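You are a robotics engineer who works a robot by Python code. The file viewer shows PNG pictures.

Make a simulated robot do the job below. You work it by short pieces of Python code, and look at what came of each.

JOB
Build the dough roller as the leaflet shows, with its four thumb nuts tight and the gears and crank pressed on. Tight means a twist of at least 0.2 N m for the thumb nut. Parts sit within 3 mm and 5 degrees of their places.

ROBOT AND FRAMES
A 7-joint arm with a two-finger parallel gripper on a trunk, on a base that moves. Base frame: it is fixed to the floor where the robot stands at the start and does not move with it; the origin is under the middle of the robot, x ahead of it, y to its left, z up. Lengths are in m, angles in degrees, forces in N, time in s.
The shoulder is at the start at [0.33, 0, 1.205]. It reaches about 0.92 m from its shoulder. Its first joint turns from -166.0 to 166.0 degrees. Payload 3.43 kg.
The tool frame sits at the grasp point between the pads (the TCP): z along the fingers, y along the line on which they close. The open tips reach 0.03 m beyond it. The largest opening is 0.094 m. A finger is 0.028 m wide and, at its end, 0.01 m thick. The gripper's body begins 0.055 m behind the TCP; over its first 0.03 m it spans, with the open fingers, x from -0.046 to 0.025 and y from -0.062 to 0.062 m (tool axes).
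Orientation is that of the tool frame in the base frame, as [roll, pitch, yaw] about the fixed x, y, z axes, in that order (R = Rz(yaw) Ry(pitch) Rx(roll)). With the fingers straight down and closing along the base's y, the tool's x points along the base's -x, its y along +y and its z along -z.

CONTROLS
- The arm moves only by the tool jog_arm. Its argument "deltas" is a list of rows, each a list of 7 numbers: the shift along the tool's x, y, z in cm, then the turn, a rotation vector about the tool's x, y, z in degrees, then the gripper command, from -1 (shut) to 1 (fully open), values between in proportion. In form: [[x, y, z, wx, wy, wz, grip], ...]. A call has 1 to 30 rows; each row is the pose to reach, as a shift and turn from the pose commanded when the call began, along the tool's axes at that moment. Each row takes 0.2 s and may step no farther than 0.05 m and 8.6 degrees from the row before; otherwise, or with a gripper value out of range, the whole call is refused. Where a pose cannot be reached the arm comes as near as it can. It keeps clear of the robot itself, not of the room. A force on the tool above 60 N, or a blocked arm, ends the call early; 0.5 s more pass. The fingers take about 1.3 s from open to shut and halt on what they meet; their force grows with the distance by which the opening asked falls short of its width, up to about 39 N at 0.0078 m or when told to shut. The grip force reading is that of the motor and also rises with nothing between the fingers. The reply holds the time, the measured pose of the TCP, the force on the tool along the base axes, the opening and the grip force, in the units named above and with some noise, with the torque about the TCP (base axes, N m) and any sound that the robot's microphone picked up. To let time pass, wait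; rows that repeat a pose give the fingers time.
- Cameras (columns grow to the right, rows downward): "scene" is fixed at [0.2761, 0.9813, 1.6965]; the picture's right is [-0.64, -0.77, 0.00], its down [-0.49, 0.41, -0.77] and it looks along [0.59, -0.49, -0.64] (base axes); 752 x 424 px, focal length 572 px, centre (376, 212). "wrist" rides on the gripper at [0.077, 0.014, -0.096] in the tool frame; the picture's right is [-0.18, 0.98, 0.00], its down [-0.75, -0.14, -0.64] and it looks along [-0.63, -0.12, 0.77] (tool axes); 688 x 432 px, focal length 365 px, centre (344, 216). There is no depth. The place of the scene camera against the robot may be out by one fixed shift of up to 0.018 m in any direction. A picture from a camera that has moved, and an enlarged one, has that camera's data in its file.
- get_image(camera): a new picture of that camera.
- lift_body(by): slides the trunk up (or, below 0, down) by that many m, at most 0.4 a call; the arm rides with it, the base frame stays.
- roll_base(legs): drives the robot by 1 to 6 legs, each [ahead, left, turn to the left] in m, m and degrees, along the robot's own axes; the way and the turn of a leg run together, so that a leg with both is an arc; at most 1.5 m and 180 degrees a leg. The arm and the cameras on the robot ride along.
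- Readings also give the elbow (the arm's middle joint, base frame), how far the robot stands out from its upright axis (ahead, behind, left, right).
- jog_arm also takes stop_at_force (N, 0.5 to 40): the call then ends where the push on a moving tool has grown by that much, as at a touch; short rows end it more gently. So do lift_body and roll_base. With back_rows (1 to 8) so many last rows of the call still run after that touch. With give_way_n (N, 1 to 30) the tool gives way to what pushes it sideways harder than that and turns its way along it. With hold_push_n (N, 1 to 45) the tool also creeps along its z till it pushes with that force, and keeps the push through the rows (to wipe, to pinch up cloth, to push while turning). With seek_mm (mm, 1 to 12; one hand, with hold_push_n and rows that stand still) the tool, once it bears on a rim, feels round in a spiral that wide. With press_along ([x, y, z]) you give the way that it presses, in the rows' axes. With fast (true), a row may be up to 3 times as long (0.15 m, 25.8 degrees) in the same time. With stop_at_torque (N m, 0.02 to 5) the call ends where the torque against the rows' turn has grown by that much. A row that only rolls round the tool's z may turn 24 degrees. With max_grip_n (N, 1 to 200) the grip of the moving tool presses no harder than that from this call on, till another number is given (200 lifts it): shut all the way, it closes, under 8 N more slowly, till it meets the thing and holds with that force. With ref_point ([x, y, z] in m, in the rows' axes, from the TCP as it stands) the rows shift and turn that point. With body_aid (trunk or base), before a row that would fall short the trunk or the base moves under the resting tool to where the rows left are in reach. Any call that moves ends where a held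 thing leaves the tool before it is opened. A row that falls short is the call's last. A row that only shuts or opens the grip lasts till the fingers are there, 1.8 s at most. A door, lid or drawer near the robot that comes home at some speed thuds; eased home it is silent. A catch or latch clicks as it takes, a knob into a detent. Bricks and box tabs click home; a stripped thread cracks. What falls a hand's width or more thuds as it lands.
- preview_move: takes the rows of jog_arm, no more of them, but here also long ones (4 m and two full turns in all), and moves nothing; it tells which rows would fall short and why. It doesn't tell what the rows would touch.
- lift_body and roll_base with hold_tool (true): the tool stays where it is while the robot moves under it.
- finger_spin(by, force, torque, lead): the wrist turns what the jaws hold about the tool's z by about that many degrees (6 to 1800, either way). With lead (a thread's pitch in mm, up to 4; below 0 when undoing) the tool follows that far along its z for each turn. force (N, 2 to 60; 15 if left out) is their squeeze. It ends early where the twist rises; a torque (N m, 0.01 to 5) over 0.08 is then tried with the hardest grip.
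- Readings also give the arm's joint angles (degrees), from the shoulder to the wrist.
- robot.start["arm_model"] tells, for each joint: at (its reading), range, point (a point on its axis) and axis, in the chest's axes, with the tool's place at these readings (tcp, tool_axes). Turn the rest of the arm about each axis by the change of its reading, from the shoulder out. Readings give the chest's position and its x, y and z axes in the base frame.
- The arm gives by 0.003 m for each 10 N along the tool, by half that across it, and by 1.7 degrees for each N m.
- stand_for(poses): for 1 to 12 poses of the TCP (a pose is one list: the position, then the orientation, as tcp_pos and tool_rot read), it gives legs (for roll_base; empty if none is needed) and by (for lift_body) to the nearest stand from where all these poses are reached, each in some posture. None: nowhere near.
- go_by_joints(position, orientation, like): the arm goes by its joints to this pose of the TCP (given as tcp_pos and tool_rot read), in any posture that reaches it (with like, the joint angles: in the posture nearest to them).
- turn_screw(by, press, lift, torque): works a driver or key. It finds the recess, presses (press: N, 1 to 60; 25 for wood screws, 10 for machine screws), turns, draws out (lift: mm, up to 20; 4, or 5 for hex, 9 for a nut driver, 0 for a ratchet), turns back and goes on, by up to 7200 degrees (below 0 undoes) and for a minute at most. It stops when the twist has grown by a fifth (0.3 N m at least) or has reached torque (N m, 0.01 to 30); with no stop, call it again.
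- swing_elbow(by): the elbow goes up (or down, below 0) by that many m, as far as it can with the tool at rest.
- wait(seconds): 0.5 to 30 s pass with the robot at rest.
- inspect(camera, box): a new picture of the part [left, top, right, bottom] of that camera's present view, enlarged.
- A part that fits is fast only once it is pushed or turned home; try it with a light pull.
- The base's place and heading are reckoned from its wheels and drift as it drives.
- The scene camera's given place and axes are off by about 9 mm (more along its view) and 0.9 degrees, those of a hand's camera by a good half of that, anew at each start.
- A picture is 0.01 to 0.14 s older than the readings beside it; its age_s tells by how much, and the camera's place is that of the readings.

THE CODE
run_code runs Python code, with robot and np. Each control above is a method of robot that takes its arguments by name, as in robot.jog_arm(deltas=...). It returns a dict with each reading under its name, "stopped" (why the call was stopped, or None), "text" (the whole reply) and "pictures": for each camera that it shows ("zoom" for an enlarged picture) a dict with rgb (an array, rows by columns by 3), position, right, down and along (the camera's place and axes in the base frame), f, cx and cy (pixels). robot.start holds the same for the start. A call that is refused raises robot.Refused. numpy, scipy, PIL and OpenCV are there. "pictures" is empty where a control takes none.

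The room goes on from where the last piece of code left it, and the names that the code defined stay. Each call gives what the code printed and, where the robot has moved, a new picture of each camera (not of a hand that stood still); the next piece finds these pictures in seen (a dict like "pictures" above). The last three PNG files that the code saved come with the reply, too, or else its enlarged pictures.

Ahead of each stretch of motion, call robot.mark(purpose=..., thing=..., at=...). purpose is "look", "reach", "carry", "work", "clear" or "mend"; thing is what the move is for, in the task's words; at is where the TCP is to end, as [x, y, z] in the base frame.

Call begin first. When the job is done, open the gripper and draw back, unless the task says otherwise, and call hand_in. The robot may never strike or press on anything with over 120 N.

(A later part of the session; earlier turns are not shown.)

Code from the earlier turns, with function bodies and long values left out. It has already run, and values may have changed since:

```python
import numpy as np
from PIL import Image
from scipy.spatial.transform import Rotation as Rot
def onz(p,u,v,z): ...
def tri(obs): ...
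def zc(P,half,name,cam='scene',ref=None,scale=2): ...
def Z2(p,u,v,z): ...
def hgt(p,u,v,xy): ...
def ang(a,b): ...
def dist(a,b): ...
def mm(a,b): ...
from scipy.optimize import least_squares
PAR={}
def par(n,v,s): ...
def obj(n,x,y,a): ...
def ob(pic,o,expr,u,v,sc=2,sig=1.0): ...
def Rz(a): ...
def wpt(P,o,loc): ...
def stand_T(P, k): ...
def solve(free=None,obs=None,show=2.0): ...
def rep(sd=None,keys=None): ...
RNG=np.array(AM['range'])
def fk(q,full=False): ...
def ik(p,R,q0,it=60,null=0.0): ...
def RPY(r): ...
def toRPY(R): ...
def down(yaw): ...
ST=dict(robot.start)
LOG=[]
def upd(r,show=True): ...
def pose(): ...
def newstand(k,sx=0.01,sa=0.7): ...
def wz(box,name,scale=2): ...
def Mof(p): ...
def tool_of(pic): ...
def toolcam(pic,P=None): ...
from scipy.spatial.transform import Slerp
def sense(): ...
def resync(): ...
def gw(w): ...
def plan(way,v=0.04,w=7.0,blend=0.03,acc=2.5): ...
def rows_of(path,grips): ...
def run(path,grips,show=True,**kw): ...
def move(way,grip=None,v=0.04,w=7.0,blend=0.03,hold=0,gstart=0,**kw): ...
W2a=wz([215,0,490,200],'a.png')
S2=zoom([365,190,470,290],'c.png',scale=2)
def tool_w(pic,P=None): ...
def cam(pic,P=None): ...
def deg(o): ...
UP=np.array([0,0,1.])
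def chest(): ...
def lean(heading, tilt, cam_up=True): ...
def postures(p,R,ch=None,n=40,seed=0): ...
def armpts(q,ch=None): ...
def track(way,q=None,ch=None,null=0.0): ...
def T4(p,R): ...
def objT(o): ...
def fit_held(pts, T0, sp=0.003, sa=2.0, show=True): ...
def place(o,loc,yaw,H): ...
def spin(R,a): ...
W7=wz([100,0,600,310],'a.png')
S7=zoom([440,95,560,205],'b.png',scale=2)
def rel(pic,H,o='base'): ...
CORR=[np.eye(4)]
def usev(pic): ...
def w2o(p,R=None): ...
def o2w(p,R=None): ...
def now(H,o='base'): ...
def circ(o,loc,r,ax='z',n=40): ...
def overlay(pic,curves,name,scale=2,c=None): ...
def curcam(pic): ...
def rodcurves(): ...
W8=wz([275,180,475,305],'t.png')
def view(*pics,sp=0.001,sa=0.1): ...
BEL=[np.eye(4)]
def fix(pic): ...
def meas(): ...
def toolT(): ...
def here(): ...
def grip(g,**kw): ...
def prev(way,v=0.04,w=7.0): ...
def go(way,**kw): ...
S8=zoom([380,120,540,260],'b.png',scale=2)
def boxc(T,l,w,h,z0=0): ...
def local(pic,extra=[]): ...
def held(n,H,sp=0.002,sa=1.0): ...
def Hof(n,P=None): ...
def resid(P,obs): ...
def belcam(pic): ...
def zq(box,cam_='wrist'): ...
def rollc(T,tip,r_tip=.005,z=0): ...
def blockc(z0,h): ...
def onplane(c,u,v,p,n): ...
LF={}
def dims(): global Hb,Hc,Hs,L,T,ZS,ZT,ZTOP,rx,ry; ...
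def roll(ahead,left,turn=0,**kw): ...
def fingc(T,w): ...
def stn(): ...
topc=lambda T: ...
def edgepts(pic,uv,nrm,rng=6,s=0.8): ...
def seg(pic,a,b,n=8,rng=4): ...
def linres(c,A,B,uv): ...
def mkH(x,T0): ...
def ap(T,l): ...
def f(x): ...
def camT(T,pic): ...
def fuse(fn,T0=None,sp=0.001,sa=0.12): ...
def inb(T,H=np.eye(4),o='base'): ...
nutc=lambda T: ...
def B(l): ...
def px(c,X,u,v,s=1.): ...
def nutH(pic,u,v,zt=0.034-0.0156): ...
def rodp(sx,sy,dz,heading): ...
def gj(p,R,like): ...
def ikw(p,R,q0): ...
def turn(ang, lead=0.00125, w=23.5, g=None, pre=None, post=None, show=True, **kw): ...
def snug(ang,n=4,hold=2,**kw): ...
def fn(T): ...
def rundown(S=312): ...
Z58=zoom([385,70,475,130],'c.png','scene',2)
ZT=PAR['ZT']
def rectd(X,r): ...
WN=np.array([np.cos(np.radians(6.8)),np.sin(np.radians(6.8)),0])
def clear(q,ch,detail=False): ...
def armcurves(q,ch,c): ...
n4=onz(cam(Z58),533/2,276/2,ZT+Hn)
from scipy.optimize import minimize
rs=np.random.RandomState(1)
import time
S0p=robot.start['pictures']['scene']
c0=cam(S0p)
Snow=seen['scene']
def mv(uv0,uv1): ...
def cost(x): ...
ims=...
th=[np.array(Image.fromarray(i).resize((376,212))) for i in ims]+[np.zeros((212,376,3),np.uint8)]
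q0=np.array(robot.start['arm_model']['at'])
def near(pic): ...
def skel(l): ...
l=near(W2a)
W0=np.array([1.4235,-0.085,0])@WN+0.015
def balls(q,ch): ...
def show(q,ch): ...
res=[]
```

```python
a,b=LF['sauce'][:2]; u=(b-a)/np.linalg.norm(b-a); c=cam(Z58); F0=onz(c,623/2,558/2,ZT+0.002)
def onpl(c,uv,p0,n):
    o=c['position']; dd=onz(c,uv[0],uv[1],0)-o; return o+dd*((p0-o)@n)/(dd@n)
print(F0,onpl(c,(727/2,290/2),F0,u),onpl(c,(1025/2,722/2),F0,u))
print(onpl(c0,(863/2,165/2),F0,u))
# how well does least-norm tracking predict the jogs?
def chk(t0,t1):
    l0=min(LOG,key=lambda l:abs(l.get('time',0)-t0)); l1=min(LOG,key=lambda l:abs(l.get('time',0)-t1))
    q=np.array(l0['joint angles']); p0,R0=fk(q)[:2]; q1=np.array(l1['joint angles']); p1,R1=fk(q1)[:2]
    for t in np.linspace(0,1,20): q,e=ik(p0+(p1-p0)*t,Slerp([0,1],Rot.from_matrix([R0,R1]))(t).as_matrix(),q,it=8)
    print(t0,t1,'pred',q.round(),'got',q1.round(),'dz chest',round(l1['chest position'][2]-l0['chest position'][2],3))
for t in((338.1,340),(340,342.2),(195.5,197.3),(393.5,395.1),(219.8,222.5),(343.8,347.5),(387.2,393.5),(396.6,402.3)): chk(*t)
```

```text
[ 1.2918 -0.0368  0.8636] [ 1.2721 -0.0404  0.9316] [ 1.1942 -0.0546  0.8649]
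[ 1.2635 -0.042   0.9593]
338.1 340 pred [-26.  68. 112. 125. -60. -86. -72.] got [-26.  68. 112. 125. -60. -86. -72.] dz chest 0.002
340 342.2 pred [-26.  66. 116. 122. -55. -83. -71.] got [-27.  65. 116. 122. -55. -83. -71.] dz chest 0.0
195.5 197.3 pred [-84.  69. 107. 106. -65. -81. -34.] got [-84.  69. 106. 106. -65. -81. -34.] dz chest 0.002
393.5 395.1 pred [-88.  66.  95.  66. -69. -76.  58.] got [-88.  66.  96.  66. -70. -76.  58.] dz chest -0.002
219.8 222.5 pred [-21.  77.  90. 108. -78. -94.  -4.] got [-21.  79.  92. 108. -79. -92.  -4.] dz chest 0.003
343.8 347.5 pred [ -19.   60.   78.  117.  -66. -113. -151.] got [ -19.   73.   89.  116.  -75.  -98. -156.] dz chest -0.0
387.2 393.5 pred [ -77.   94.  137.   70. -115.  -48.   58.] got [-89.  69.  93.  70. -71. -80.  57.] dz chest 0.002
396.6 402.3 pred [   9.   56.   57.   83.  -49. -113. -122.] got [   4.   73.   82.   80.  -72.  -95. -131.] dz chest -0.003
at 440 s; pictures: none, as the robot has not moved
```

```python
A_=np.array([1.292,-0.037,0.863]); C_=np.array([1.235,-0.047,1.06]); LF['prop']=(A_,A_+u*0.32,C_,C_+u*0.32)
def dists(q,ch):
    b=balls(q,ch); X=np.array([x[1] for x in b]); r=np.array([x[2] for x in b])
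    return b,{'sauce':rectd(X,LF['sauce'])-r,'dough':rectd(X,LF['dough'])-r,'prop':rectd(X,LF['prop'])-r,'wall':W0-X@WN-r}
def clear(q,ch,detail=False):
    b,D=dists(q,ch)
    return {k:(b[v.argmin()][0],round(v.min(),3)) for k,v in D.items()} if detail else min(v.min() for v in D.values())
def pathq(x):
    q=x[:7]*100; p,R=fk(q)[:2]; ch=n4+[0,0,0.011]-(p+R[:,2]*0.0235); qs=[q]
    for h in np.linspace(0.04,0.28,7):
        q,e=ik(p+UP*h+WN*x[7]*0.1*min(1,h/0.12),R,q,it=4); qs.append(q)
    return qs,ch,R,e
def cost2(x):
    qs,ch,R,e=pathq(x); tilt=np.degrees(np.arccos(np.clip(-R[2,2],-1,1))); Q=np.array(qs)
    pen=max(0,ch[2]-1.40)*3+max(0,ch[0]-0.86)*3+max(0,tilt-9)*0.01+np.maximum(0,20-np.minimum(Q-RNG[:,0],RNG[:,1]-Q).min(0)).sum()*0.003+max(0,Q[:,1].max()-112)*.005+e
    D=np.concatenate([np.concatenate(list(dists(q,ch)[1].values())) for q in qs])
    return np.log(np.exp(-np.clip(D,-.1,1)/0.001).sum())*0.001+pen
t0=time.time(); best=[]
for j7 in (10,45):
    x0=np.r_[np.array([-41,78,126,64,-92,-44,j7])/100,-0.1]
    s=minimize(cost2,x0,method='Nelder-Mead',options=dict(maxfev=700,adaptive=True,initial_simplex=np.vstack([x0,x0+np.eye(8)*0.04])))
    qs,ch,R,e=pathq(s.x); print(j7,s.fun,s.x[7],e,time.time()-t0); best.append(s.x)
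    for q in qs: show(q,ch)
```

```text
10 -0.015020699953997813 -0.03994184041160587 7.534679776899349e-06 5.527876377105713
[-50.  77. 124.  70. -85. -47.  15.] ch [ 0.86 -0.2   1.4 ] z [ 0.14 -0.02 -0.99] x [-0.75  0.66 -0.11] {'sauce': ('fore', 0.016), 'dough': ('fore', 0.087), 'prop': ('rail', 0.026), 'wall': ('fore', 0.019)}
[-52.  81. 122.  76. -86. -49.  12.] ch [ 0.86 -0.2   1.4 ] z [ 0.14 -0.02 -0.99] x [-0.75  0.66 -0.11] {'sauce': ('wrist', 0.018), 'dough': ('fore', 0.103), 'prop': ('rail', 0.036), 'wall': ('fore', 0.018)}
[-53.  86. 121.  81. -87. -51.  11.] ch [ 0.86 -0.2   1.4 ] z [ 0.14 -0.02 -0.99] x [-0.75  0.66 -0.11] {'sauce': ('j7', 0.026), 'dough': ('fore', 0.124), 'prop': ('rail', 0.046), 'wall': ('fore', 0.017)}
[-55.  90. 119.  85. -89. -54.  10.] ch [ 0.86 -0.2   1.4 ] z [ 0.14 -0.02 -0.99] x [-0.75  0.66 -0.11] {'sauce': ('cam', 0.017), 'dough': ('cam', 0.144), 'prop': ('rail', 0.056), 'wall': ('fore', 0.018)}
[-56.  94. 117.  88. -92. -56.  10.] ch [ 0.86 -0.2   1.4 ] z [ 0.14 -0.02 -0.99] x [-0.75  0.66 -0.11] {'sauce': ('rail', 0.017), 'dough': ('cam', 0.145), 'prop': ('rail', 0.076), 'wall': ('fore', 0.018)}
[-57.  97. 114.  90. -94. -59.  10.] ch [ 0.86 -0.2   1.4 ] z [ 0.14 -0.02 -0.99] x [-0.75  0.66 -0.11] {'sauce': ('rail', 0.036), 'dough': ('cam', 0.154), 'prop': ('fing', 0.088), 'wall': ('fore', 0.018)}
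[-58. 101. 111.  91. -98. -61.  11.] ch [ 0.86 -0.2   1.4 ] z [ 0.14 -0.02 -0.99] x [-0.75  0.66 -0.11] {'sauce': ('fing', 0.052), 'dough': ('cam', 0.171), 'prop': ('fing', 0.103), 'wall': ('fore', 0.019)}
[ -59.  104.  109.   92. -101.  -64.   12.] ch [ 0.86 -0.2   1.4 ] z [ 0.14 -0.02 -0.99] x [-0.75  0.66 -0.11] {'sauce': ('fing', 0.062), 'dough': ('cam', 0.194), 'prop': ('fing', 0.127), 'wall': ('fore', 0.02)}
45 -0.01498272131922541 -0.03028910545369974 7.678306990008301e-06 10.848827362060547
[-47.  77. 123.  66. -85. -48.  15.] ch [ 0.84 -0.2   1.4 ] z [ 0.13  0.02 -0.99] x [-0.74  0.67 -0.09] {'sauce': ('fore', 0.017), 'dough': ('fore', 0.098), 'prop': ('rail', 0.025), 'wall': ('rail', 0.019)}
[-49.  81. 122.  72. -86. -50.  13.] ch [ 0.84 -0.2   1.4 ] z [ 0.13  0.02 -0.99] x [-0.74  0.67 -0.09] {'sauce': ('wrist', 0.017), 'dough': ('fore', 0.113), 'prop': ('rail', 0.035), 'wall': ('fore', 0.018)}
[-50.  86. 121.  77. -87. -53.  11.] ch [ 0.84 -0.2   1.4 ] z [ 0.13  0.02 -0.99] x [-0.74  0.67 -0.09] {'sauce': ('j7', 0.025), 'dough': ('fore', 0.133), 'prop': ('rail', 0.045), 'wall': ('fore', 0.017)}
[-52.  90. 119.  81. -89. -55.  10.] ch [ 0.84 -0.2   1.4 ] z [ 0.13  0.02 -0.99] x [-0.74  0.67 -0.09] {'sauce': ('cam', 0.018), 'dough': ('cam', 0.148), 'prop': ('rail', 0.056), 'wall': ('fore', 0.018)}
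[-53.  94. 117.  84. -91. -58.  10.] ch [ 0.84 -0.2   1.4 ] z [ 0.13  0.02 -0.99] x [-0.74  0.67 -0.09] {'sauce': ('rail', 0.017), 'dough': ('cam', 0.149), 'prop': ('rail', 0.075), 'wall': ('fore', 0.018)}
[-54.  97. 114.  86. -94. -60.  11.] ch [ 0.84 -0.2   1.4 ] z [ 0.13  0.02 -0.99] x [-0.74  0.67 -0.09] {'sauce': ('rail', 0.036), 'dough': ('cam', 0.159), 'prop': ('fing', 0.089), 'wall': ('fore', 0.018)}
[-55. 101. 112.  88. -97. -63.  11.] ch [ 0.84 -0.2   1.4 ] z [ 0.13  0.02 -0.99] x [-0.74  0.67 -0.09] {'sauce': ('fing', 0.053), 'dough': ('cam', 0.176), 'prop': ('fing', 0.103), 'wall': ('fore', 0.018)}
[ -56.  104.  109.   89. -100.  -66.   12.] ch [ 0.84 -0.2   1.4 ] z [ 0.13  0.02 -0.99] x [-0.74  0.67 -0.09] {'sauce': ('fing', 0.063), 'dough': ('cam', 0.199), 'prop': ('fing', 0.127), 'wall': ('fore', 0.019)}
at 440 s; pictures: none, as the robot has not moved
```

```python
def cost3(x):
    qs,ch,R,e=pathq(x); Q=np.array(qs)
    return cost2(x)+max(0,-Q[:,0].min()-36)*0.002
best=[]
for q_ in ([-25,77,127,56,-103,-45,20],[-10,75,127,40,-107,-50,10],[29,78,-126,60,-92,48,-95]):
    x0=np.r_[np.array(q_)/100,-0.03]
    s=minimize(cost3,x0,method='Nelder-Mead',options=dict(maxfev=900,adaptive=True,initial_simplex=np.vstack([x0,x0+np.eye(8)*0.04])))
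    qs,ch,R,e=pathq(s.x); print(s.fun,s.x[7],e); best.append(s.x)
    for q in qs[::1]: show(q,ch)
print('appliance',onz(c0,1338/2,770/2,0),onz(c0,1440/2,840/2,0),'bin',onz(c0,1240/2,610/2,0))
```

```text
-0.012583608935403163 -0.008372475790152515 9.171263973064193e-06
[-27.  75. 124.  50. -97. -46.  25.] ch [ 0.77 -0.07  1.4 ] z [ 0.15 -0.02 -0.99] x [-0.61  0.79 -0.11] {'sauce': ('fore', 0.014), 'dough': ('fore', 0.085), 'prop': ('rail', 0.02), 'wall': ('rail', 0.016)}
[-28.  80. 124.  57. -97. -48.  21.] ch [ 0.77 -0.07  1.4 ] z [ 0.15 -0.02 -0.99] x [-0.61  0.79 -0.11] {'sauce': ('wrist', 0.015), 'dough': ('fore', 0.101), 'prop': ('rail', 0.031), 'wall': ('rail', 0.017)}
[-30.  85. 123.  62. -97. -50.  19.] ch [ 0.77 -0.07  1.4 ] z [ 0.15 -0.02 -0.99] x [-0.61  0.79 -0.11] {'sauce': ('j7', 0.025), 'dough': ('fore', 0.123), 'prop': ('rail', 0.042), 'wall': ('fore', 0.017)}
[-32.  89. 122.  67. -98. -53.  17.] ch [ 0.77 -0.07  1.4 ] z [ 0.15 -0.02 -0.99] x [-0.61  0.79 -0.11] {'sauce': ('rail', 0.026), 'dough': ('cam', 0.139), 'prop': ('rail', 0.053), 'wall': ('fore', 0.016)}
[ -33.   93.  120.   70. -100.  -55.   17.] ch [ 0.77 -0.07  1.4 ] z [ 0.15 -0.02 -0.99] x [-0.61  0.79 -0.11] {'sauce': ('rail', 0.014), 'dough': ('cam', 0.139), 'prop': ('rail', 0.073), 'wall': ('fore', 0.015)}
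[ -34.   97.  118.   73. -102.  -58.   16.] ch [ 0.77 -0.07  1.4 ] z [ 0.15 -0.02 -0.99] x [-0.61  0.79 -0.11] {'sauce': ('rail', 0.033), 'dough': ('cam', 0.149), 'prop': ('fing', 0.088), 'wall': ('fore', 0.015)}
[ -35.  101.  116.   74. -104.  -60.   17.] ch [ 0.77 -0.07  1.4 ] z [ 0.15 -0.02 -0.99] x [-0.61  0.79 -0.11] {'sauce': ('fing', 0.052), 'dough': ('cam', 0.166), 'prop': ('fing', 0.103), 'wall': ('fore', 0.015)}
[ -36.  104.  114.   75. -106.  -63.   17.] ch [ 0.77 -0.07  1.4 ] z [ 0.15 -0.02 -0.99] x [-0.61  0.79 -0.11] {'sauce': ('fing', 0.062), 'dough': ('cam', 0.19), 'prop': ('fing', 0.127), 'wall': ('fore', 0.016)}
-0.013429151750313253 -0.06085244504630748 8.98803058039357e-06
[-26.  75. 123.  51. -98. -46.  13.] ch [ 0.78 -0.05  1.4 ] z [ 0.15 -0.05 -0.99] x [-0.76  0.64 -0.15] {'sauce': ('fore', 0.015), 'dough': ('fore', 0.076), 'prop': ('rail', 0.026), 'wall': ('fore', 0.019)}
[-28.  80. 123.  58. -98. -48.   9.] ch [ 0.78 -0.05  1.4 ] z [ 0.15 -0.05 -0.99] x [-0.76  0.64 -0.15] {'sauce': ('wrist', 0.017), 'dough': ('fore', 0.093), 'prop': ('rail', 0.036), 'wall': ('fore', 0.017)}
[-30.  85. 123.  64. -98. -50.   6.] ch [ 0.78 -0.05  1.4 ] z [ 0.15 -0.05 -0.99] x [-0.76  0.64 -0.15] {'sauce': ('j7', 0.024), 'dough': ('fore', 0.116), 'prop': ('rail', 0.045), 'wall': ('fore', 0.017)}
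[-31.  89. 122.  68. -99. -52.   4.] ch [ 0.78 -0.05  1.4 ] z [ 0.15 -0.05 -0.99] x [-0.76  0.64 -0.15] {'sauce': ('cam', 0.015), 'dough': ('cam', 0.14), 'prop': ('rail', 0.054), 'wall': ('fore', 0.017)}
[ -33.   93.  120.   72. -101.  -54.    4.] ch [ 0.78 -0.05  1.4 ] z [ 0.15 -0.05 -0.99] x [-0.76  0.64 -0.15] {'sauce': ('rail', 0.015), 'dough': ('cam', 0.141), 'prop': ('rail', 0.075), 'wall': ('fore', 0.016)}
[ -34.   97.  118.   74. -103.  -57.    3.] ch [ 0.78 -0.05  1.4 ] z [ 0.15 -0.05 -0.99] x [-0.76  0.64 -0.15] {'sauce': ('rail', 0.036), 'dough': ('cam', 0.15), 'prop': ('fing', 0.087), 'wall': ('fore', 0.016)}
[ -35.  101.  116.   76. -105.  -60.    4.] ch [ 0.78 -0.05  1.4 ] z [ 0.15 -0.05 -0.99] x [-0.76  0.64 -0.15] {'sauce': ('fing', 0.05), 'dough': ('cam', 0.167), 'prop': ('fing', 0.102), 'wall': ('fore', 0.016)}
[ -36.  104.  114.   77. -107.  -63.    4.] ch [ 0.78 -0.05  1.4 ] z [ 0.15 -0.05 -0.99] x [-0.76  0.64 -0.15] {'sauce': ('fing', 0.061), 'dough': ('cam', 0.19), 'prop': ('fing', 0.126), 'wall': ('fore', 0.017)}
-0.012253427678830777 -0.022657434652485157 8.142134356215445e-06
[  21.   76. -123.   59.  -94.   50.  -85.] ch [ 0.81 -0.17  1.4 ] z [ 0.15 -0.03 -0.99] x [-0.64  0.76 -0.12] {'sauce': ('fore', 0.014), 'dough': ('cam', 0.158), 'prop': ('rail', 0.021), 'wall': ('rail', 0.017)}
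[  23.   81. -122.   65.  -94.   52.  -82.] ch [ 0.81 -0.17  1.4 ] z [ 0.15 -0.03 -0.99] x [-0.64  0.76 -0.12] {'sauce': ('wrist', 0.016), 'dough': ('cam', 0.149), 'prop': ('rail', 0.032), 'wall': ('fore', 0.015)}
[  25.   85. -121.   70.  -92.   55.  -81.] ch [ 0.81 -0.17  1.4 ] z [ 0.15 -0.03 -0.99] x [-0.64  0.76 -0.12] {'sauce': ('j7', 0.025), 'dough': ('cam', 0.142), 'prop': ('rail', 0.042), 'wall': ('fore', 0.015)}
[  26.   90. -120.   74.  -91.   57.  -80.] ch [ 0.81 -0.17  1.4 ] z [ 0.15 -0.03 -0.99] x [-0.64  0.76 -0.12] {'sauce': ('rail', 0.025), 'dough': ('cam', 0.138), 'prop': ('rail', 0.053), 'wall': ('fore', 0.015)}
[  28.   93. -118.   77.  -89.   60.  -80.] ch [ 0.81 -0.17  1.4 ] z [ 0.15 -0.03 -0.99] x [-0.64  0.76 -0.12] {'sauce': ('rail', 0.014), 'dough': ('cam', 0.138), 'prop': ('rail', 0.073), 'wall': ('fore', 0.015)}
[  29.   97. -115.   80.  -86.   62.  -80.] ch [ 0.81 -0.17  1.4 ] z [ 0.15 -0.03 -0.99] x [-0.64  0.76 -0.12] {'sauce': ('rail', 0.034), 'dough': ('cam', 0.148), 'prop': ('fing', 0.087), 'wall': ('fore', 0.015)}
[  30.  101. -113.   81.  -84.   65.  -81.] ch [ 0.81 -0.17  1.4 ] z [ 0.15 -0.03 -0.99] x [-0.64  0.76 -0.12] {'sauce': ('fing', 0.051), 'dough': ('cam', 0.165), 'prop': ('fing', 0.102), 'wall': ('fore', 0.015)}
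[  31.  104. -111.   82.  -81.   68.  -82.] ch [ 0.81 -0.17  1.4 ] z [ 0.15 -0.03 -0.99] x [-0.64  0.76 -0.12] {'sauce': ('fing', 0.062), 'dough': ('cam', 0.189), 'prop': ('fing', 0.127), 'wall': ('fore', 0.016)}
appliance [ 0.4656 -0.5051  0.    ] [ 0.2924 -0.5132  0.    ] bin [ 0.7729 -0.6896  0.    ]
at 440 s; pictures: none, as the robot has not moved
```

```python
qs,chN,RN,e=pathq(best[1]); qN=qs[0]; pN=fk(qN)[0]+chN; print(pN,chN,toRPY(RN))
robot.mark(purpose='clear',thing='thumb nut',at=[float(x) for x in here()[0]+[0,0,.05]])
grip(gw(0.044))
r=upd(robot.lift_body(by=float(1.402-chest()[2]))); sense(); BEL[0]=meas(); print(chest())
robot.mark(purpose='reach',thing='thumb nut',at=[float(x) for x in pN])
prel=pN+[0,0,0.295]-WN*0.065-chN
qpre,e=ik(prel,RN,qs[-1],it=30); print(qpre.round(),e,clear(qpre,chest(),True),clear(qpre,chN,True))
po=prel+chest()
r=upd(robot.go_by_joints(position=[float(x) for x in po],orientation=[float(x) for x in toRPY(RN)],like=[float(x) for x in qpre])); sense(); BEL[0]=meas()
print(chest(),clear(np.array(ST['joint angles']),chest(),True))
print([round(clear(np.array(ST['joint angles']),chest()+(chN-chest())*t),3) for t in np.linspace(0,1,9)])
```

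```text
[ 1.3697 -0.0837  0.8958] [ 0.7769 -0.0539  1.3998] [176.941    8.3491 139.8199]
t 440.9 p [0.9867, -0.0557, 1.0326] rot [-179.8, -0.1, 13.3] F [0.0, -0.3, 0.6] T [0.06, 0.02, 0.04] w 0.0446 gf 0.0 q [4.2, 79.7, 94.4, 79.0, -80.7, -84.1, 82.4] elb [0.9795, 0.272, 1.2768]
['mean force: [1.16, -0.91, 0.53]', "joints allow a turn about the tool's z of: [90.0, -260.0]"]
  cam-tool [ 0.9873 -0.0547  1.0331] [-179.79    0.07   13.41] err mm [-0.2  0.9  0.3] deg [ 0.02 -0.04 -0.53]
t 442.1 p [0.9879, -0.0551, 1.0857] rot [-179.8, -0.2, 13.3] F [-1.1, 0.2, 0.8] T [-0.02, -0.03, -0.01] w 0.0446 gf 0.1 q [4.1, 79.4, 94.0, 79.0, -80.3, -84.3, 82.5] elb [0.9807, 0.2721, 1.3314]
[0.6208 0.3349 1.4012]
[ -41.  109.  112.   91. -106.  -60.   -5.] 2.5678416847608915e-05 {'sauce': ('fing', np.float64(0.266)), 'dough': ('fing', np.float64(0.094)), 'prop': ('fing', np.float64(0.342)), 'wall': ('fore', np.float64(0.177))} {'sauce': ('fing', np.float64(0.04)), 'dough': ('fing', np.float64(0.205)), 'prop': ('fing', np.float64(0.107)), 'wall': ('fore', np.float64(0.068))}
Traceback (most recent call last):
  File "code145", line 9, in <module>
    r=upd(robot.go_by_joints(position=[float(x) for x in po],orientation=[float(x) for x in toRPY(RN)],like=[float(x) for x in qpre])); sense(); BEL[0]=meas()
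          ~~~~~~~~~~~~~~~~~~^^^^^^^^^^^^^^^^^^^^^^^^^^^^^^^^^^^^^^^^^^^^^^^^^^^^^^^^^^^^^^^^^^^^^^^^^^^^^^^^^^^^^^^^^^^^^^^^^^^^^^^^^
Refused: it found no way there; nothing moved
at 442 s; pictures: scene, wrist
```

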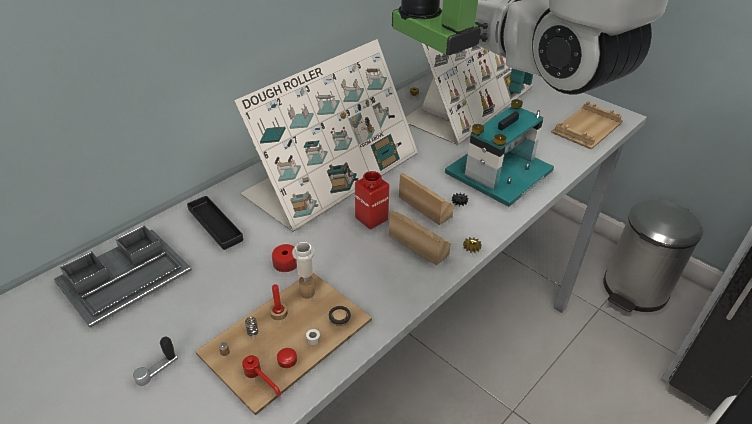

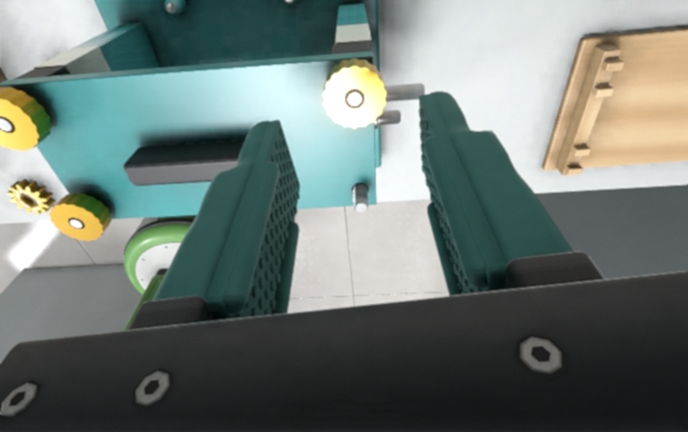

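```python
def cost3(x):
    qs,ch,R,e=pathq(x); Q=np.array(qs)
    return cost2(x)+max(0,-Q[:,0].min()-JM)*0.002
best2=[]
for JM,q_ in ((22,[-13,75,124,40,-105,-48,10]),(10,[-2,75,124,35,-110,-50,10])):
    x0=np.r_[np.array(q_)/100,-0.03]
    s=minimize(cost3,x0,method='Nelder-Mead',options=dict(maxfev=1200,adaptive=True,initial_simplex=np.vstack([x0,x0+np.eye(8)*0.04])))
    qs,ch,R,e=pathq(s.x); print(s.fun,s.x[7],e); best2.append(s.x)
    for q in qs[::1]: show(q,ch)
def swing(q,dj3):
    p,R=fk(q)[:2]
    s=least_squares(lambda x:np.r_[(fk(x)[0]-p)*1000,np.degrees(Rot.from_matrix(fk(x)[1]@R.T).as_rotvec()),x[2]-q[2]-dj3],q); return s.x
qs,ch,R,e=pathq(best2[0])
for d in(-30,-20,-10,10): show(swing(qs[0],d),ch)
```

```text
-0.012231461111086153 -0.05424215259634403 1.0538651587101676e-05
[ -11.   74.  124.   38. -104.  -48.   12.] ch [0.75 0.03 1.4 ] z [ 0.15 -0.02 -0.99] x [-0.74  0.65 -0.13] {'sauce': ('fore', 0.014), 'dough': ('fore', 0.081), 'prop': ('rail', 0.024), 'wall': ('fore', 0.02)}
[ -14.   79.  125.   47. -103.  -49.    7.] ch [0.75 0.03 1.4 ] z [ 0.15 -0.02 -0.99] x [-0.74  0.65 -0.13] {'sauce': ('wrist', 0.014), 'dough': ('fore', 0.097), 'prop': ('rail', 0.034), 'wall': ('fore', 0.017)}
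[ -16.   84.  125.   53. -103.  -51.    4.] ch [0.75 0.03 1.4 ] z [ 0.15 -0.02 -0.99] x [-0.74  0.65 -0.13] {'sauce': ('j7', 0.022), 'dough': ('fore', 0.121), 'prop': ('rail', 0.043), 'wall': ('fore', 0.016)}
[ -18.   89.  124.   59. -103.  -53.    2.] ch [0.75 0.03 1.4 ] z [ 0.15 -0.02 -0.99] x [-0.74  0.65 -0.13] {'sauce': ('cam', 0.015), 'dough': ('cam', 0.143), 'prop': ('rail', 0.053), 'wall': ('fore', 0.016)}
[ -19.   93.  122.   62. -104.  -56.    1.] ch [0.75 0.03 1.4 ] z [ 0.15 -0.02 -0.99] x [-0.74  0.65 -0.13] {'sauce': ('rail', 0.014), 'dough': ('cam', 0.143), 'prop': ('rail', 0.073), 'wall': ('fore', 0.015)}
[ -20.   97.  121.   65. -106.  -58.    0.] ch [0.75 0.03 1.4 ] z [ 0.15 -0.02 -0.99] x [-0.74  0.65 -0.13] {'sauce': ('rail', 0.034), 'dough': ('cam', 0.153), 'prop': ('fing', 0.087), 'wall': ('fore', 0.015)}
[ -21.  101.  119.   67. -108.  -61.    0.] ch [0.75 0.03 1.4 ] z [ 0.15 -0.02 -0.99] x [-0.74  0.65 -0.13] {'sauce': ('fing', 0.05), 'dough': ('cam', 0.17), 'prop': ('fing', 0.102), 'wall': ('fore', 0.015)}
[ -22.  104.  117.   68. -110.  -64.    1.] ch [0.75 0.03 1.4 ] z [ 0.15 -0.02 -0.99] x [-0.74  0.65 -0.13] {'sauce': ('fing', 0.061), 'dough': ('cam', 0.193), 'prop': ('fing', 0.126), 'wall': ('fore', 0.015)}
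-0.010555022990345289 -0.06777912068278948 1.2190825013124391e-05
[   2.   73.  123.   29. -107.  -51.    8.] ch [0.76 0.13 1.38] z [ 0.16 -0.02 -0.99] x [-0.74  0.66 -0.13] {'sauce': ('fore', 0.013), 'dough': ('fore', 0.074), 'prop': ('rail', 0.024), 'wall': ('fore', 0.017)}
[  -2.   79.  124.   40. -105.  -53.    3.] ch [0.76 0.13 1.38] z [ 0.16 -0.02 -0.99] x [-0.74  0.66 -0.13] {'sauce': ('wrist', 0.013), 'dough': ('fore', 0.091), 'prop': ('rail', 0.033), 'wall': ('fore', 0.014)}
[  -4.   84.  124.   47. -105.  -54.   -1.] ch [0.76 0.13 1.38] z [ 0.16 -0.02 -0.99] x [-0.74  0.66 -0.13] {'sauce': ('j7', 0.02), 'dough': ('fore', 0.117), 'prop': ('rail', 0.042), 'wall': ('fore', 0.013)}
[  -6.   89.  123.   52. -105.  -56.   -3.] ch [0.76 0.13 1.38] z [ 0.16 -0.02 -0.99] x [-0.74  0.66 -0.13] {'sauce': ('cam', 0.013), 'dough': ('cam', 0.143), 'prop': ('rail', 0.051), 'wall': ('fore', 0.014)}
[  -7.   93.  122.   56. -106.  -59.   -4.] ch [0.76 0.13 1.38] z [ 0.16 -0.02 -0.99] x [-0.74  0.66 -0.13] {'sauce': ('rail', 0.012), 'dough': ('cam', 0.144), 'prop': ('rail', 0.072), 'wall': ('fore', 0.013)}
[  -8.   97.  121.   58. -107.  -61.   -5.] ch [0.76 0.13 1.38] z [ 0.16 -0.02 -0.99] x [-0.74  0.66 -0.13] {'sauce': ('rail', 0.033), 'dough': ('cam', 0.153), 'prop': ('fing', 0.085), 'wall': ('fore', 0.013)}
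[  -9.  101.  119.   60. -109.  -64.   -5.] ch [0.76 0.13 1.38] z [ 0.16 -0.02 -0.99] x [-0.74  0.66 -0.13] {'sauce': ('fing', 0.049), 'dough': ('cam', 0.17), 'prop': ('fing', 0.1), 'wall': ('fore', 0.013)}
[ -10.  104.  118.   60. -111.  -67.   -4.] ch [0.76 0.13 1.38] z [ 0.16 -0.02 -0.99] x [-0.74  0.66 -0.13] {'sauce': ('fing', 0.06), 'dough': ('cam', 0.193), 'prop': ('fing', 0.125), 'wall': ('fore', 0.013)}
[-15.  64.  94.  38. -73. -59.  12.] ch [0.75 0.03 1.4 ] z [ 0.15 -0.02 -0.99] x [-0.74  0.65 -0.13] {'sauce': ('fore', -0.007), 'dough': ('fore', 0.067), 'prop': ('rail', 0.024), 'wall': ('fore', 0.02)}
[-14.  67. 104.  38. -83. -55.  12.] ch [0.75 0.03 1.4 ] z [ 0.15 -0.02 -0.99] x [-0.74  0.65 -0.13] {'sauce': ('fore', 0.001), 'dough': ('fore', 0.07), 'prop': ('rail', 0.024), 'wall': ('fore', 0.019)}
[-13.  71. 114.  38. -93. -52.  11.] ch [0.75 0.03 1.4 ] z [ 0.15 -0.02 -0.99] x [-0.74  0.65 -0.13] {'sauce': ('fore', 0.009), 'dough': ('fore', 0.075), 'prop': ('rail', 0.024), 'wall': ('fore', 0.019)}
[  -9.   76.  134.   39. -115.  -44.   13.] ch [0.75 0.03 1.4 ] z [ 0.15 -0.02 -0.99] x [-0.74  0.65 -0.13] {'sauce': ('wrist', 0.018), 'dough': ('fore', 0.087), 'prop': ('rail', 0.024), 'wall': ('fore', 0.021)}
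at 442 s; pictures: none, as the robot has not moved
```

```python
qs,chN,RN,e=pathq(best2[0]); qN=qs[0]; pN=fk(qN)[0]+chN; print(pN,chN,toRPY(RN))
prel=pN+[0,0,0.29]-WN*0.06-chN
qpre,e=ik(prel,RN,qs[-1],it=30); print(qpre.round(),e,clear(qpre,chest(),True),clear(qpre,chN,True))
po=prel+chest()
r=upd(robot.go_by_joints(position=[float(x) for x in po],orientation=[float(x) for x in toRPY(RN)],like=[float(x) for x in qpre])); sense(); BEL[0]=meas()
print(chest(),clear(np.array(ST['joint angles']),chest(),True))
cl=[round(float(clear(np.array(ST['joint angles']),chest()+(chN-chest())*t)),3) for t in np.linspace(0,1,9)]; print(cl)
print(CORR[0].round(4))
```

```text
[ 1.3695 -0.0844  0.8958] [0.7541 0.0335 1.3996] [175.2613   7.5233 138.7162]
[ -26.  109.  117.   82. -108.  -61.   -9.] 2.80263962887039e-05 {'sauce': ('fing', np.float64(0.178)), 'dough': ('fing', np.float64(0.076)), 'prop': ('fing', np.float64(0.255)), 'wall': ('fore', np.float64(0.159))} {'sauce': ('fing', np.float64(0.035)), 'dough': ('cam', np.float64(0.205)), 'prop': ('fing', np.float64(0.103)), 'wall': ('fore', np.float64(0.063))}
t 445.2 p [1.1776, 0.2095, 1.1869] rot [175.5, 7.5, 138.9] F [0.1, -0.2, 0.5] T [0.03, 0.01, -0.01] w 0.0446 gf 0.0 q [-27.1, 105.5, 111.6, 81.5, -103.4, -65.2, -9.8] elb [0.9578, 0.4671, 1.4877]
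[0.6209 0.3351 1.4011] {'sauce': ('fing', np.float64(0.178)), 'dough': ('fing', np.float64(0.076)), 'prop': ('fing', np.float64(0.255)), 'wall': ('fore', np.float64(0.158))}
[0.076, 0.066, 0.057, 0.051, 0.043, 0.037, 0.035, 0.034, 0.035]
[[ 0.9999  0.0101  0.0005 -0.0018]
 [-0.0101  0.9999  0.0001  0.0071]
 [-0.0005 -0.0001  1.      0.0012]
 [ 0.      0.      0.      1.    ]]
at 445 s; pictures: scene, wrist
```

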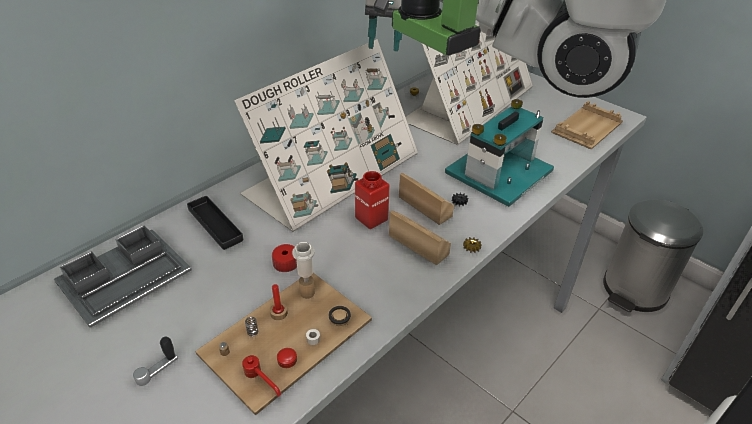

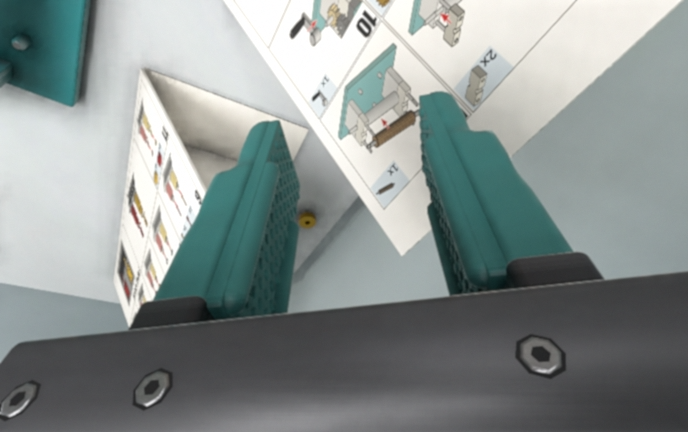

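```python
W60=wz([0,0,688,432],'a.png')
lfc=lambda:[(np.array([r[0],r[1],r[3],r[2],r[0]]),'red') for r in LF.values()]+[(np.array([[1.4235,-0.085,ZT]])+np.array([-WN[1],WN[0],0])*np.linspace(-.3,.3,7)[:,None],'cyan')]+nutc(T4(n4,np.eye(3)))
overlay(W60,lfc()+boxc(objT('base'),2*PAR['bx'],2*PAR['by'],PAR['zb'])+rodcurves(),'b.png',c=belcam(W60))
```

```text
at 445 s; pictures: a.png, b.png
```

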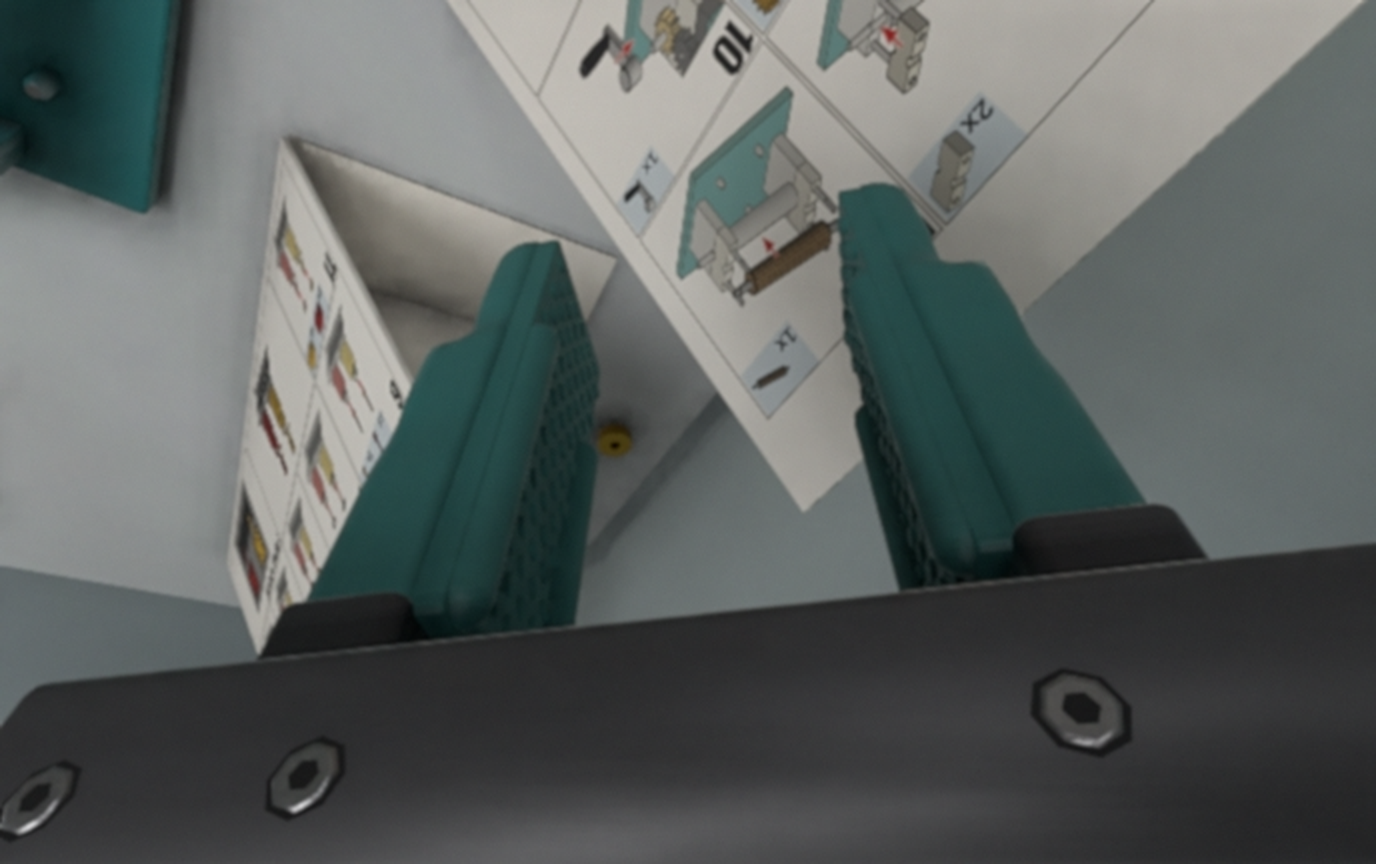

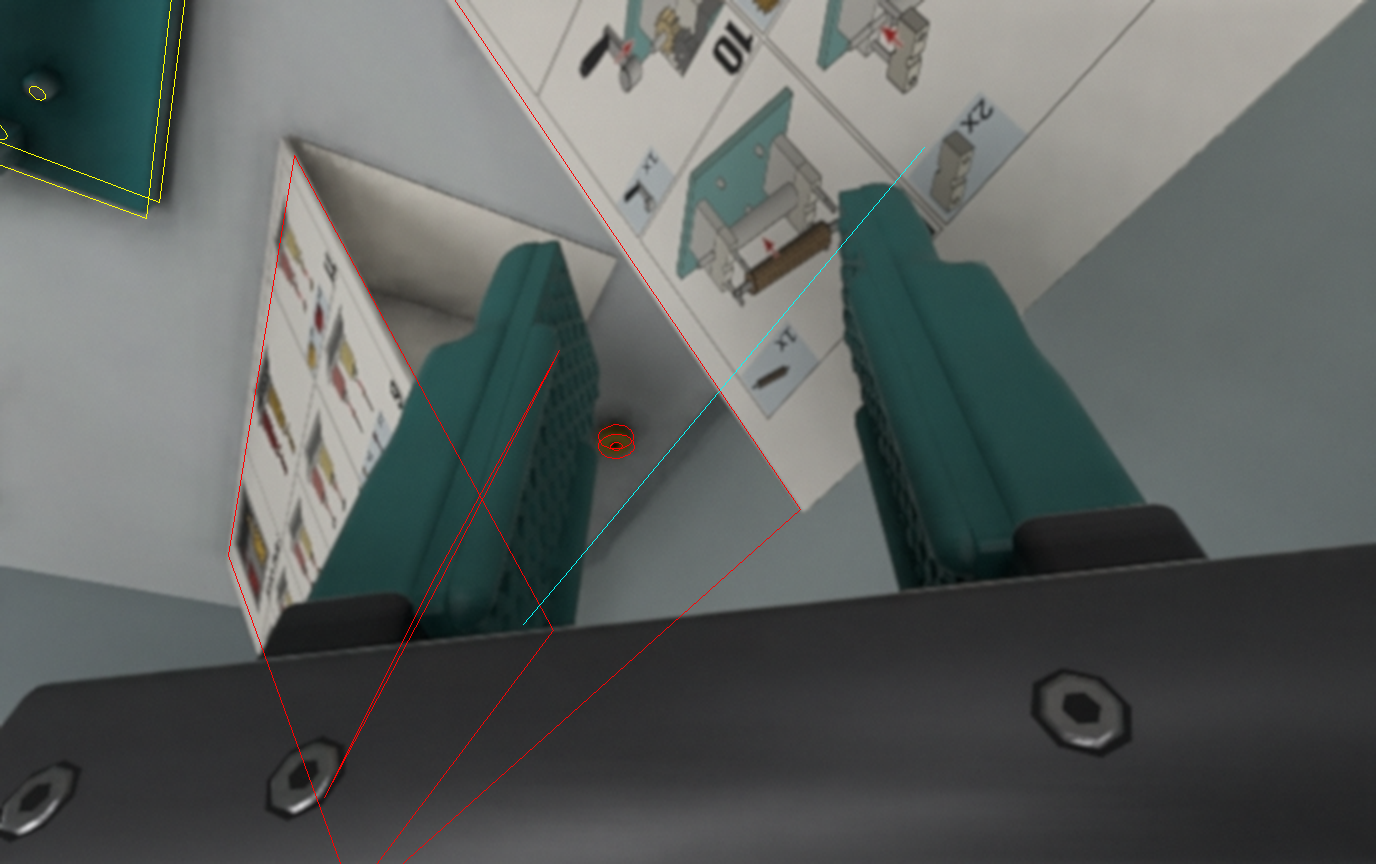

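```python
def chw(): return (CORR[0]@np.r_[chest(),1])[:3]
d=CORR[0][:3,:3].T@(chN-chw()); print(d)
r=roll(float(d[0]),float(d[1]))
print(chw(),here())
W61=wz([0,0,688,432],'a.png')
overlay(W61,lfc()+boxc(objT('base'),2*PAR['bx'],2*PAR['by'],PAR['zb'])+rodcurves(),'b.png',c=belcam(W61))
```

```text
[ 0.1339 -0.3012 -0.0023]
t 447.6 p [1.3094, -0.0946, 1.1879] rot [175.3, 7.4, 138.9] F [-0.2, -0.1, 0.2] T [0.0, 0.0, -0.01] w 0.0446 gf 0.1 q [-27.1, 105.6, 111.6, 81.6, -103.4, -65.2, -9.9] elb [1.0934, 0.166, 1.4867]
chest [0.756, 0.032, 1.4003] [0.4261, 0.0337, -0.5] [0.955, 0.45, 0.344, 0.335]
[0.7563 0.0315 1.4003] (array([ 1.3099, -0.1005,  1.1881]), array([[-0.7407,  0.6545,  0.1513],
       [ 0.6591,  0.7517, -0.0253],
       [-0.1302,  0.081 , -0.9882]]))
at 448 s; pictures: scene, wrist, a.png, b.png
```

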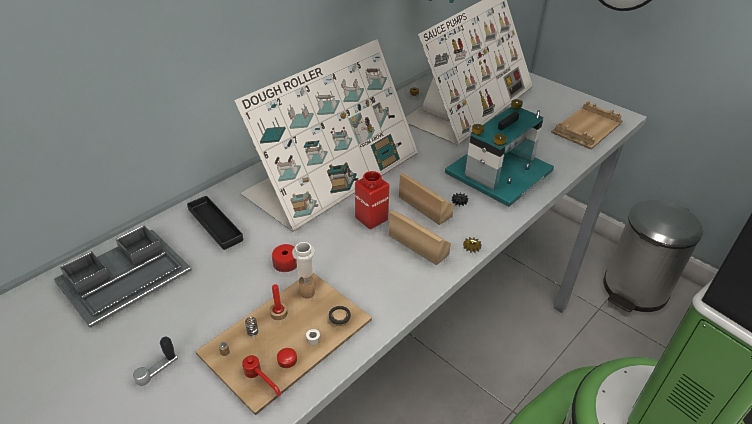

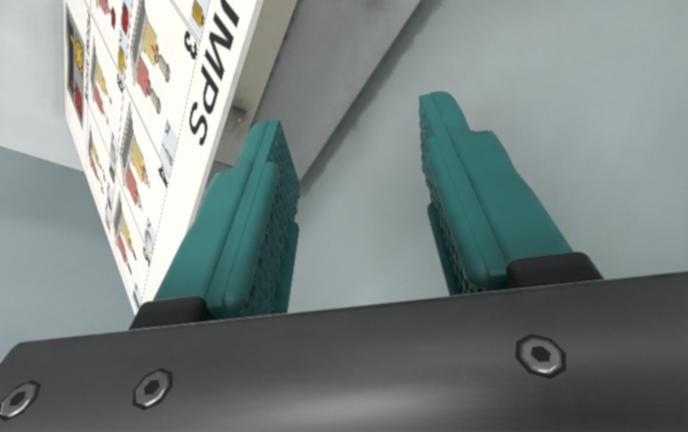

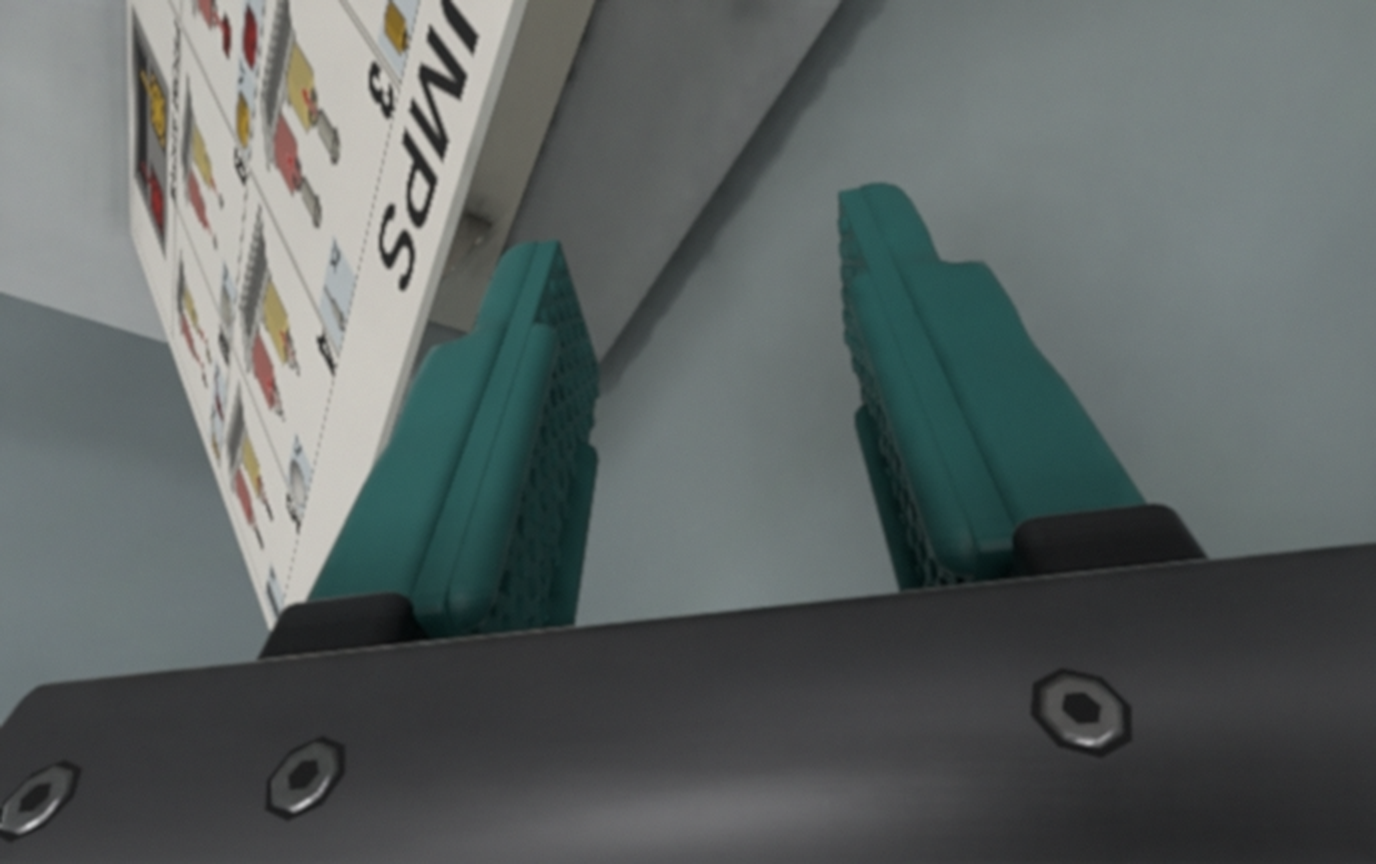

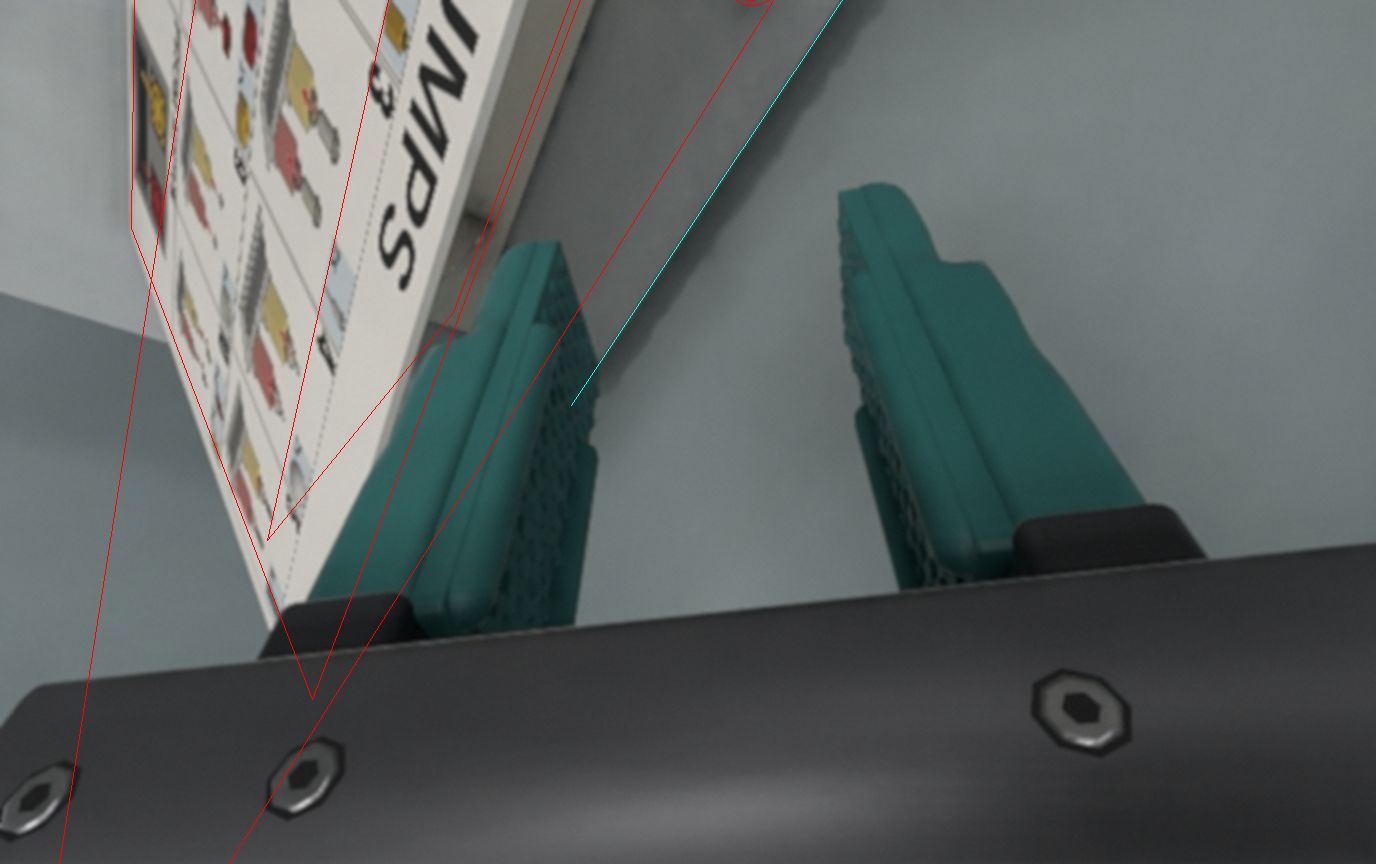

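```python
s_=LF['sauce']; LF['sauce']=(np.array([1.0978,0.0083,s_[0][2]]),s_[1],s_[2]+[-0.007,0.004,0],s_[3]+[-0.003,0,0])
def clw(q=None,detail=True):
    q=np.array(ST['joint angles']) if q is None else np.array(q); q=q.copy(); ax=np.array(ST['chest axes'])[0]
    yaw=np.degrees(np.arctan2(ax[1],ax[0])+np.arctan2(CORR[0][1,0],CORR[0][0,0])); q[0]-=yaw
    ch=meas()[:3,3]-fk(q)[0]; return {k:(v[0],float(v[1])) for k,v in clear(q,ch,True).items()}
print(clw())
off=-WN*0.006
r=go([(pN+off+[0,0,0.275],RN),(pN+off+[0,0,0.10],RN)],v=0.02,blend=0.015,hold=2)
print(clw())
W62=wz([0,0,688,432],'a.png')
overlay(W62,lfc(),'b.png',c=belcam(W62))
```

```text
{'sauce': ('fing', 0.038), 'dough': ('cam', 0.213), 'prop': ('fing', 0.105), 'wall': ('fore', 0.062)}
t 450.9 p [1.3638, -0.0782, 0.9954] rot [175.5, 7.4, 139.4] F [-0.8, -0.6, -0.9] T [0.0, -0.01, 0.01] w 0.0446 gf 0.1 q [-19.3, 85.3, 119.3, 57.5, -97.6, -55.3, 1.3] elb [1.1125, 0.1228, 1.3477]
['mean force: [-0.17, 0.18, -0.52]', "joints allow a turn about the tool's z of: [170.0, -170.0]"]
  cam-tool [ 1.365  -0.0806  0.9975] [175.52   7.54 139.42] err mm [ 0.7 -1.8  1.7] deg [-0.2   0.15  0.12]
{'sauce': ('cam', 0.027), 'dough': ('fore', 0.13), 'prop': ('rail', 0.047), 'wall': ('fore', 0.015)}
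at 451 s; pictures: scene, wrist, a.png, b.png
```

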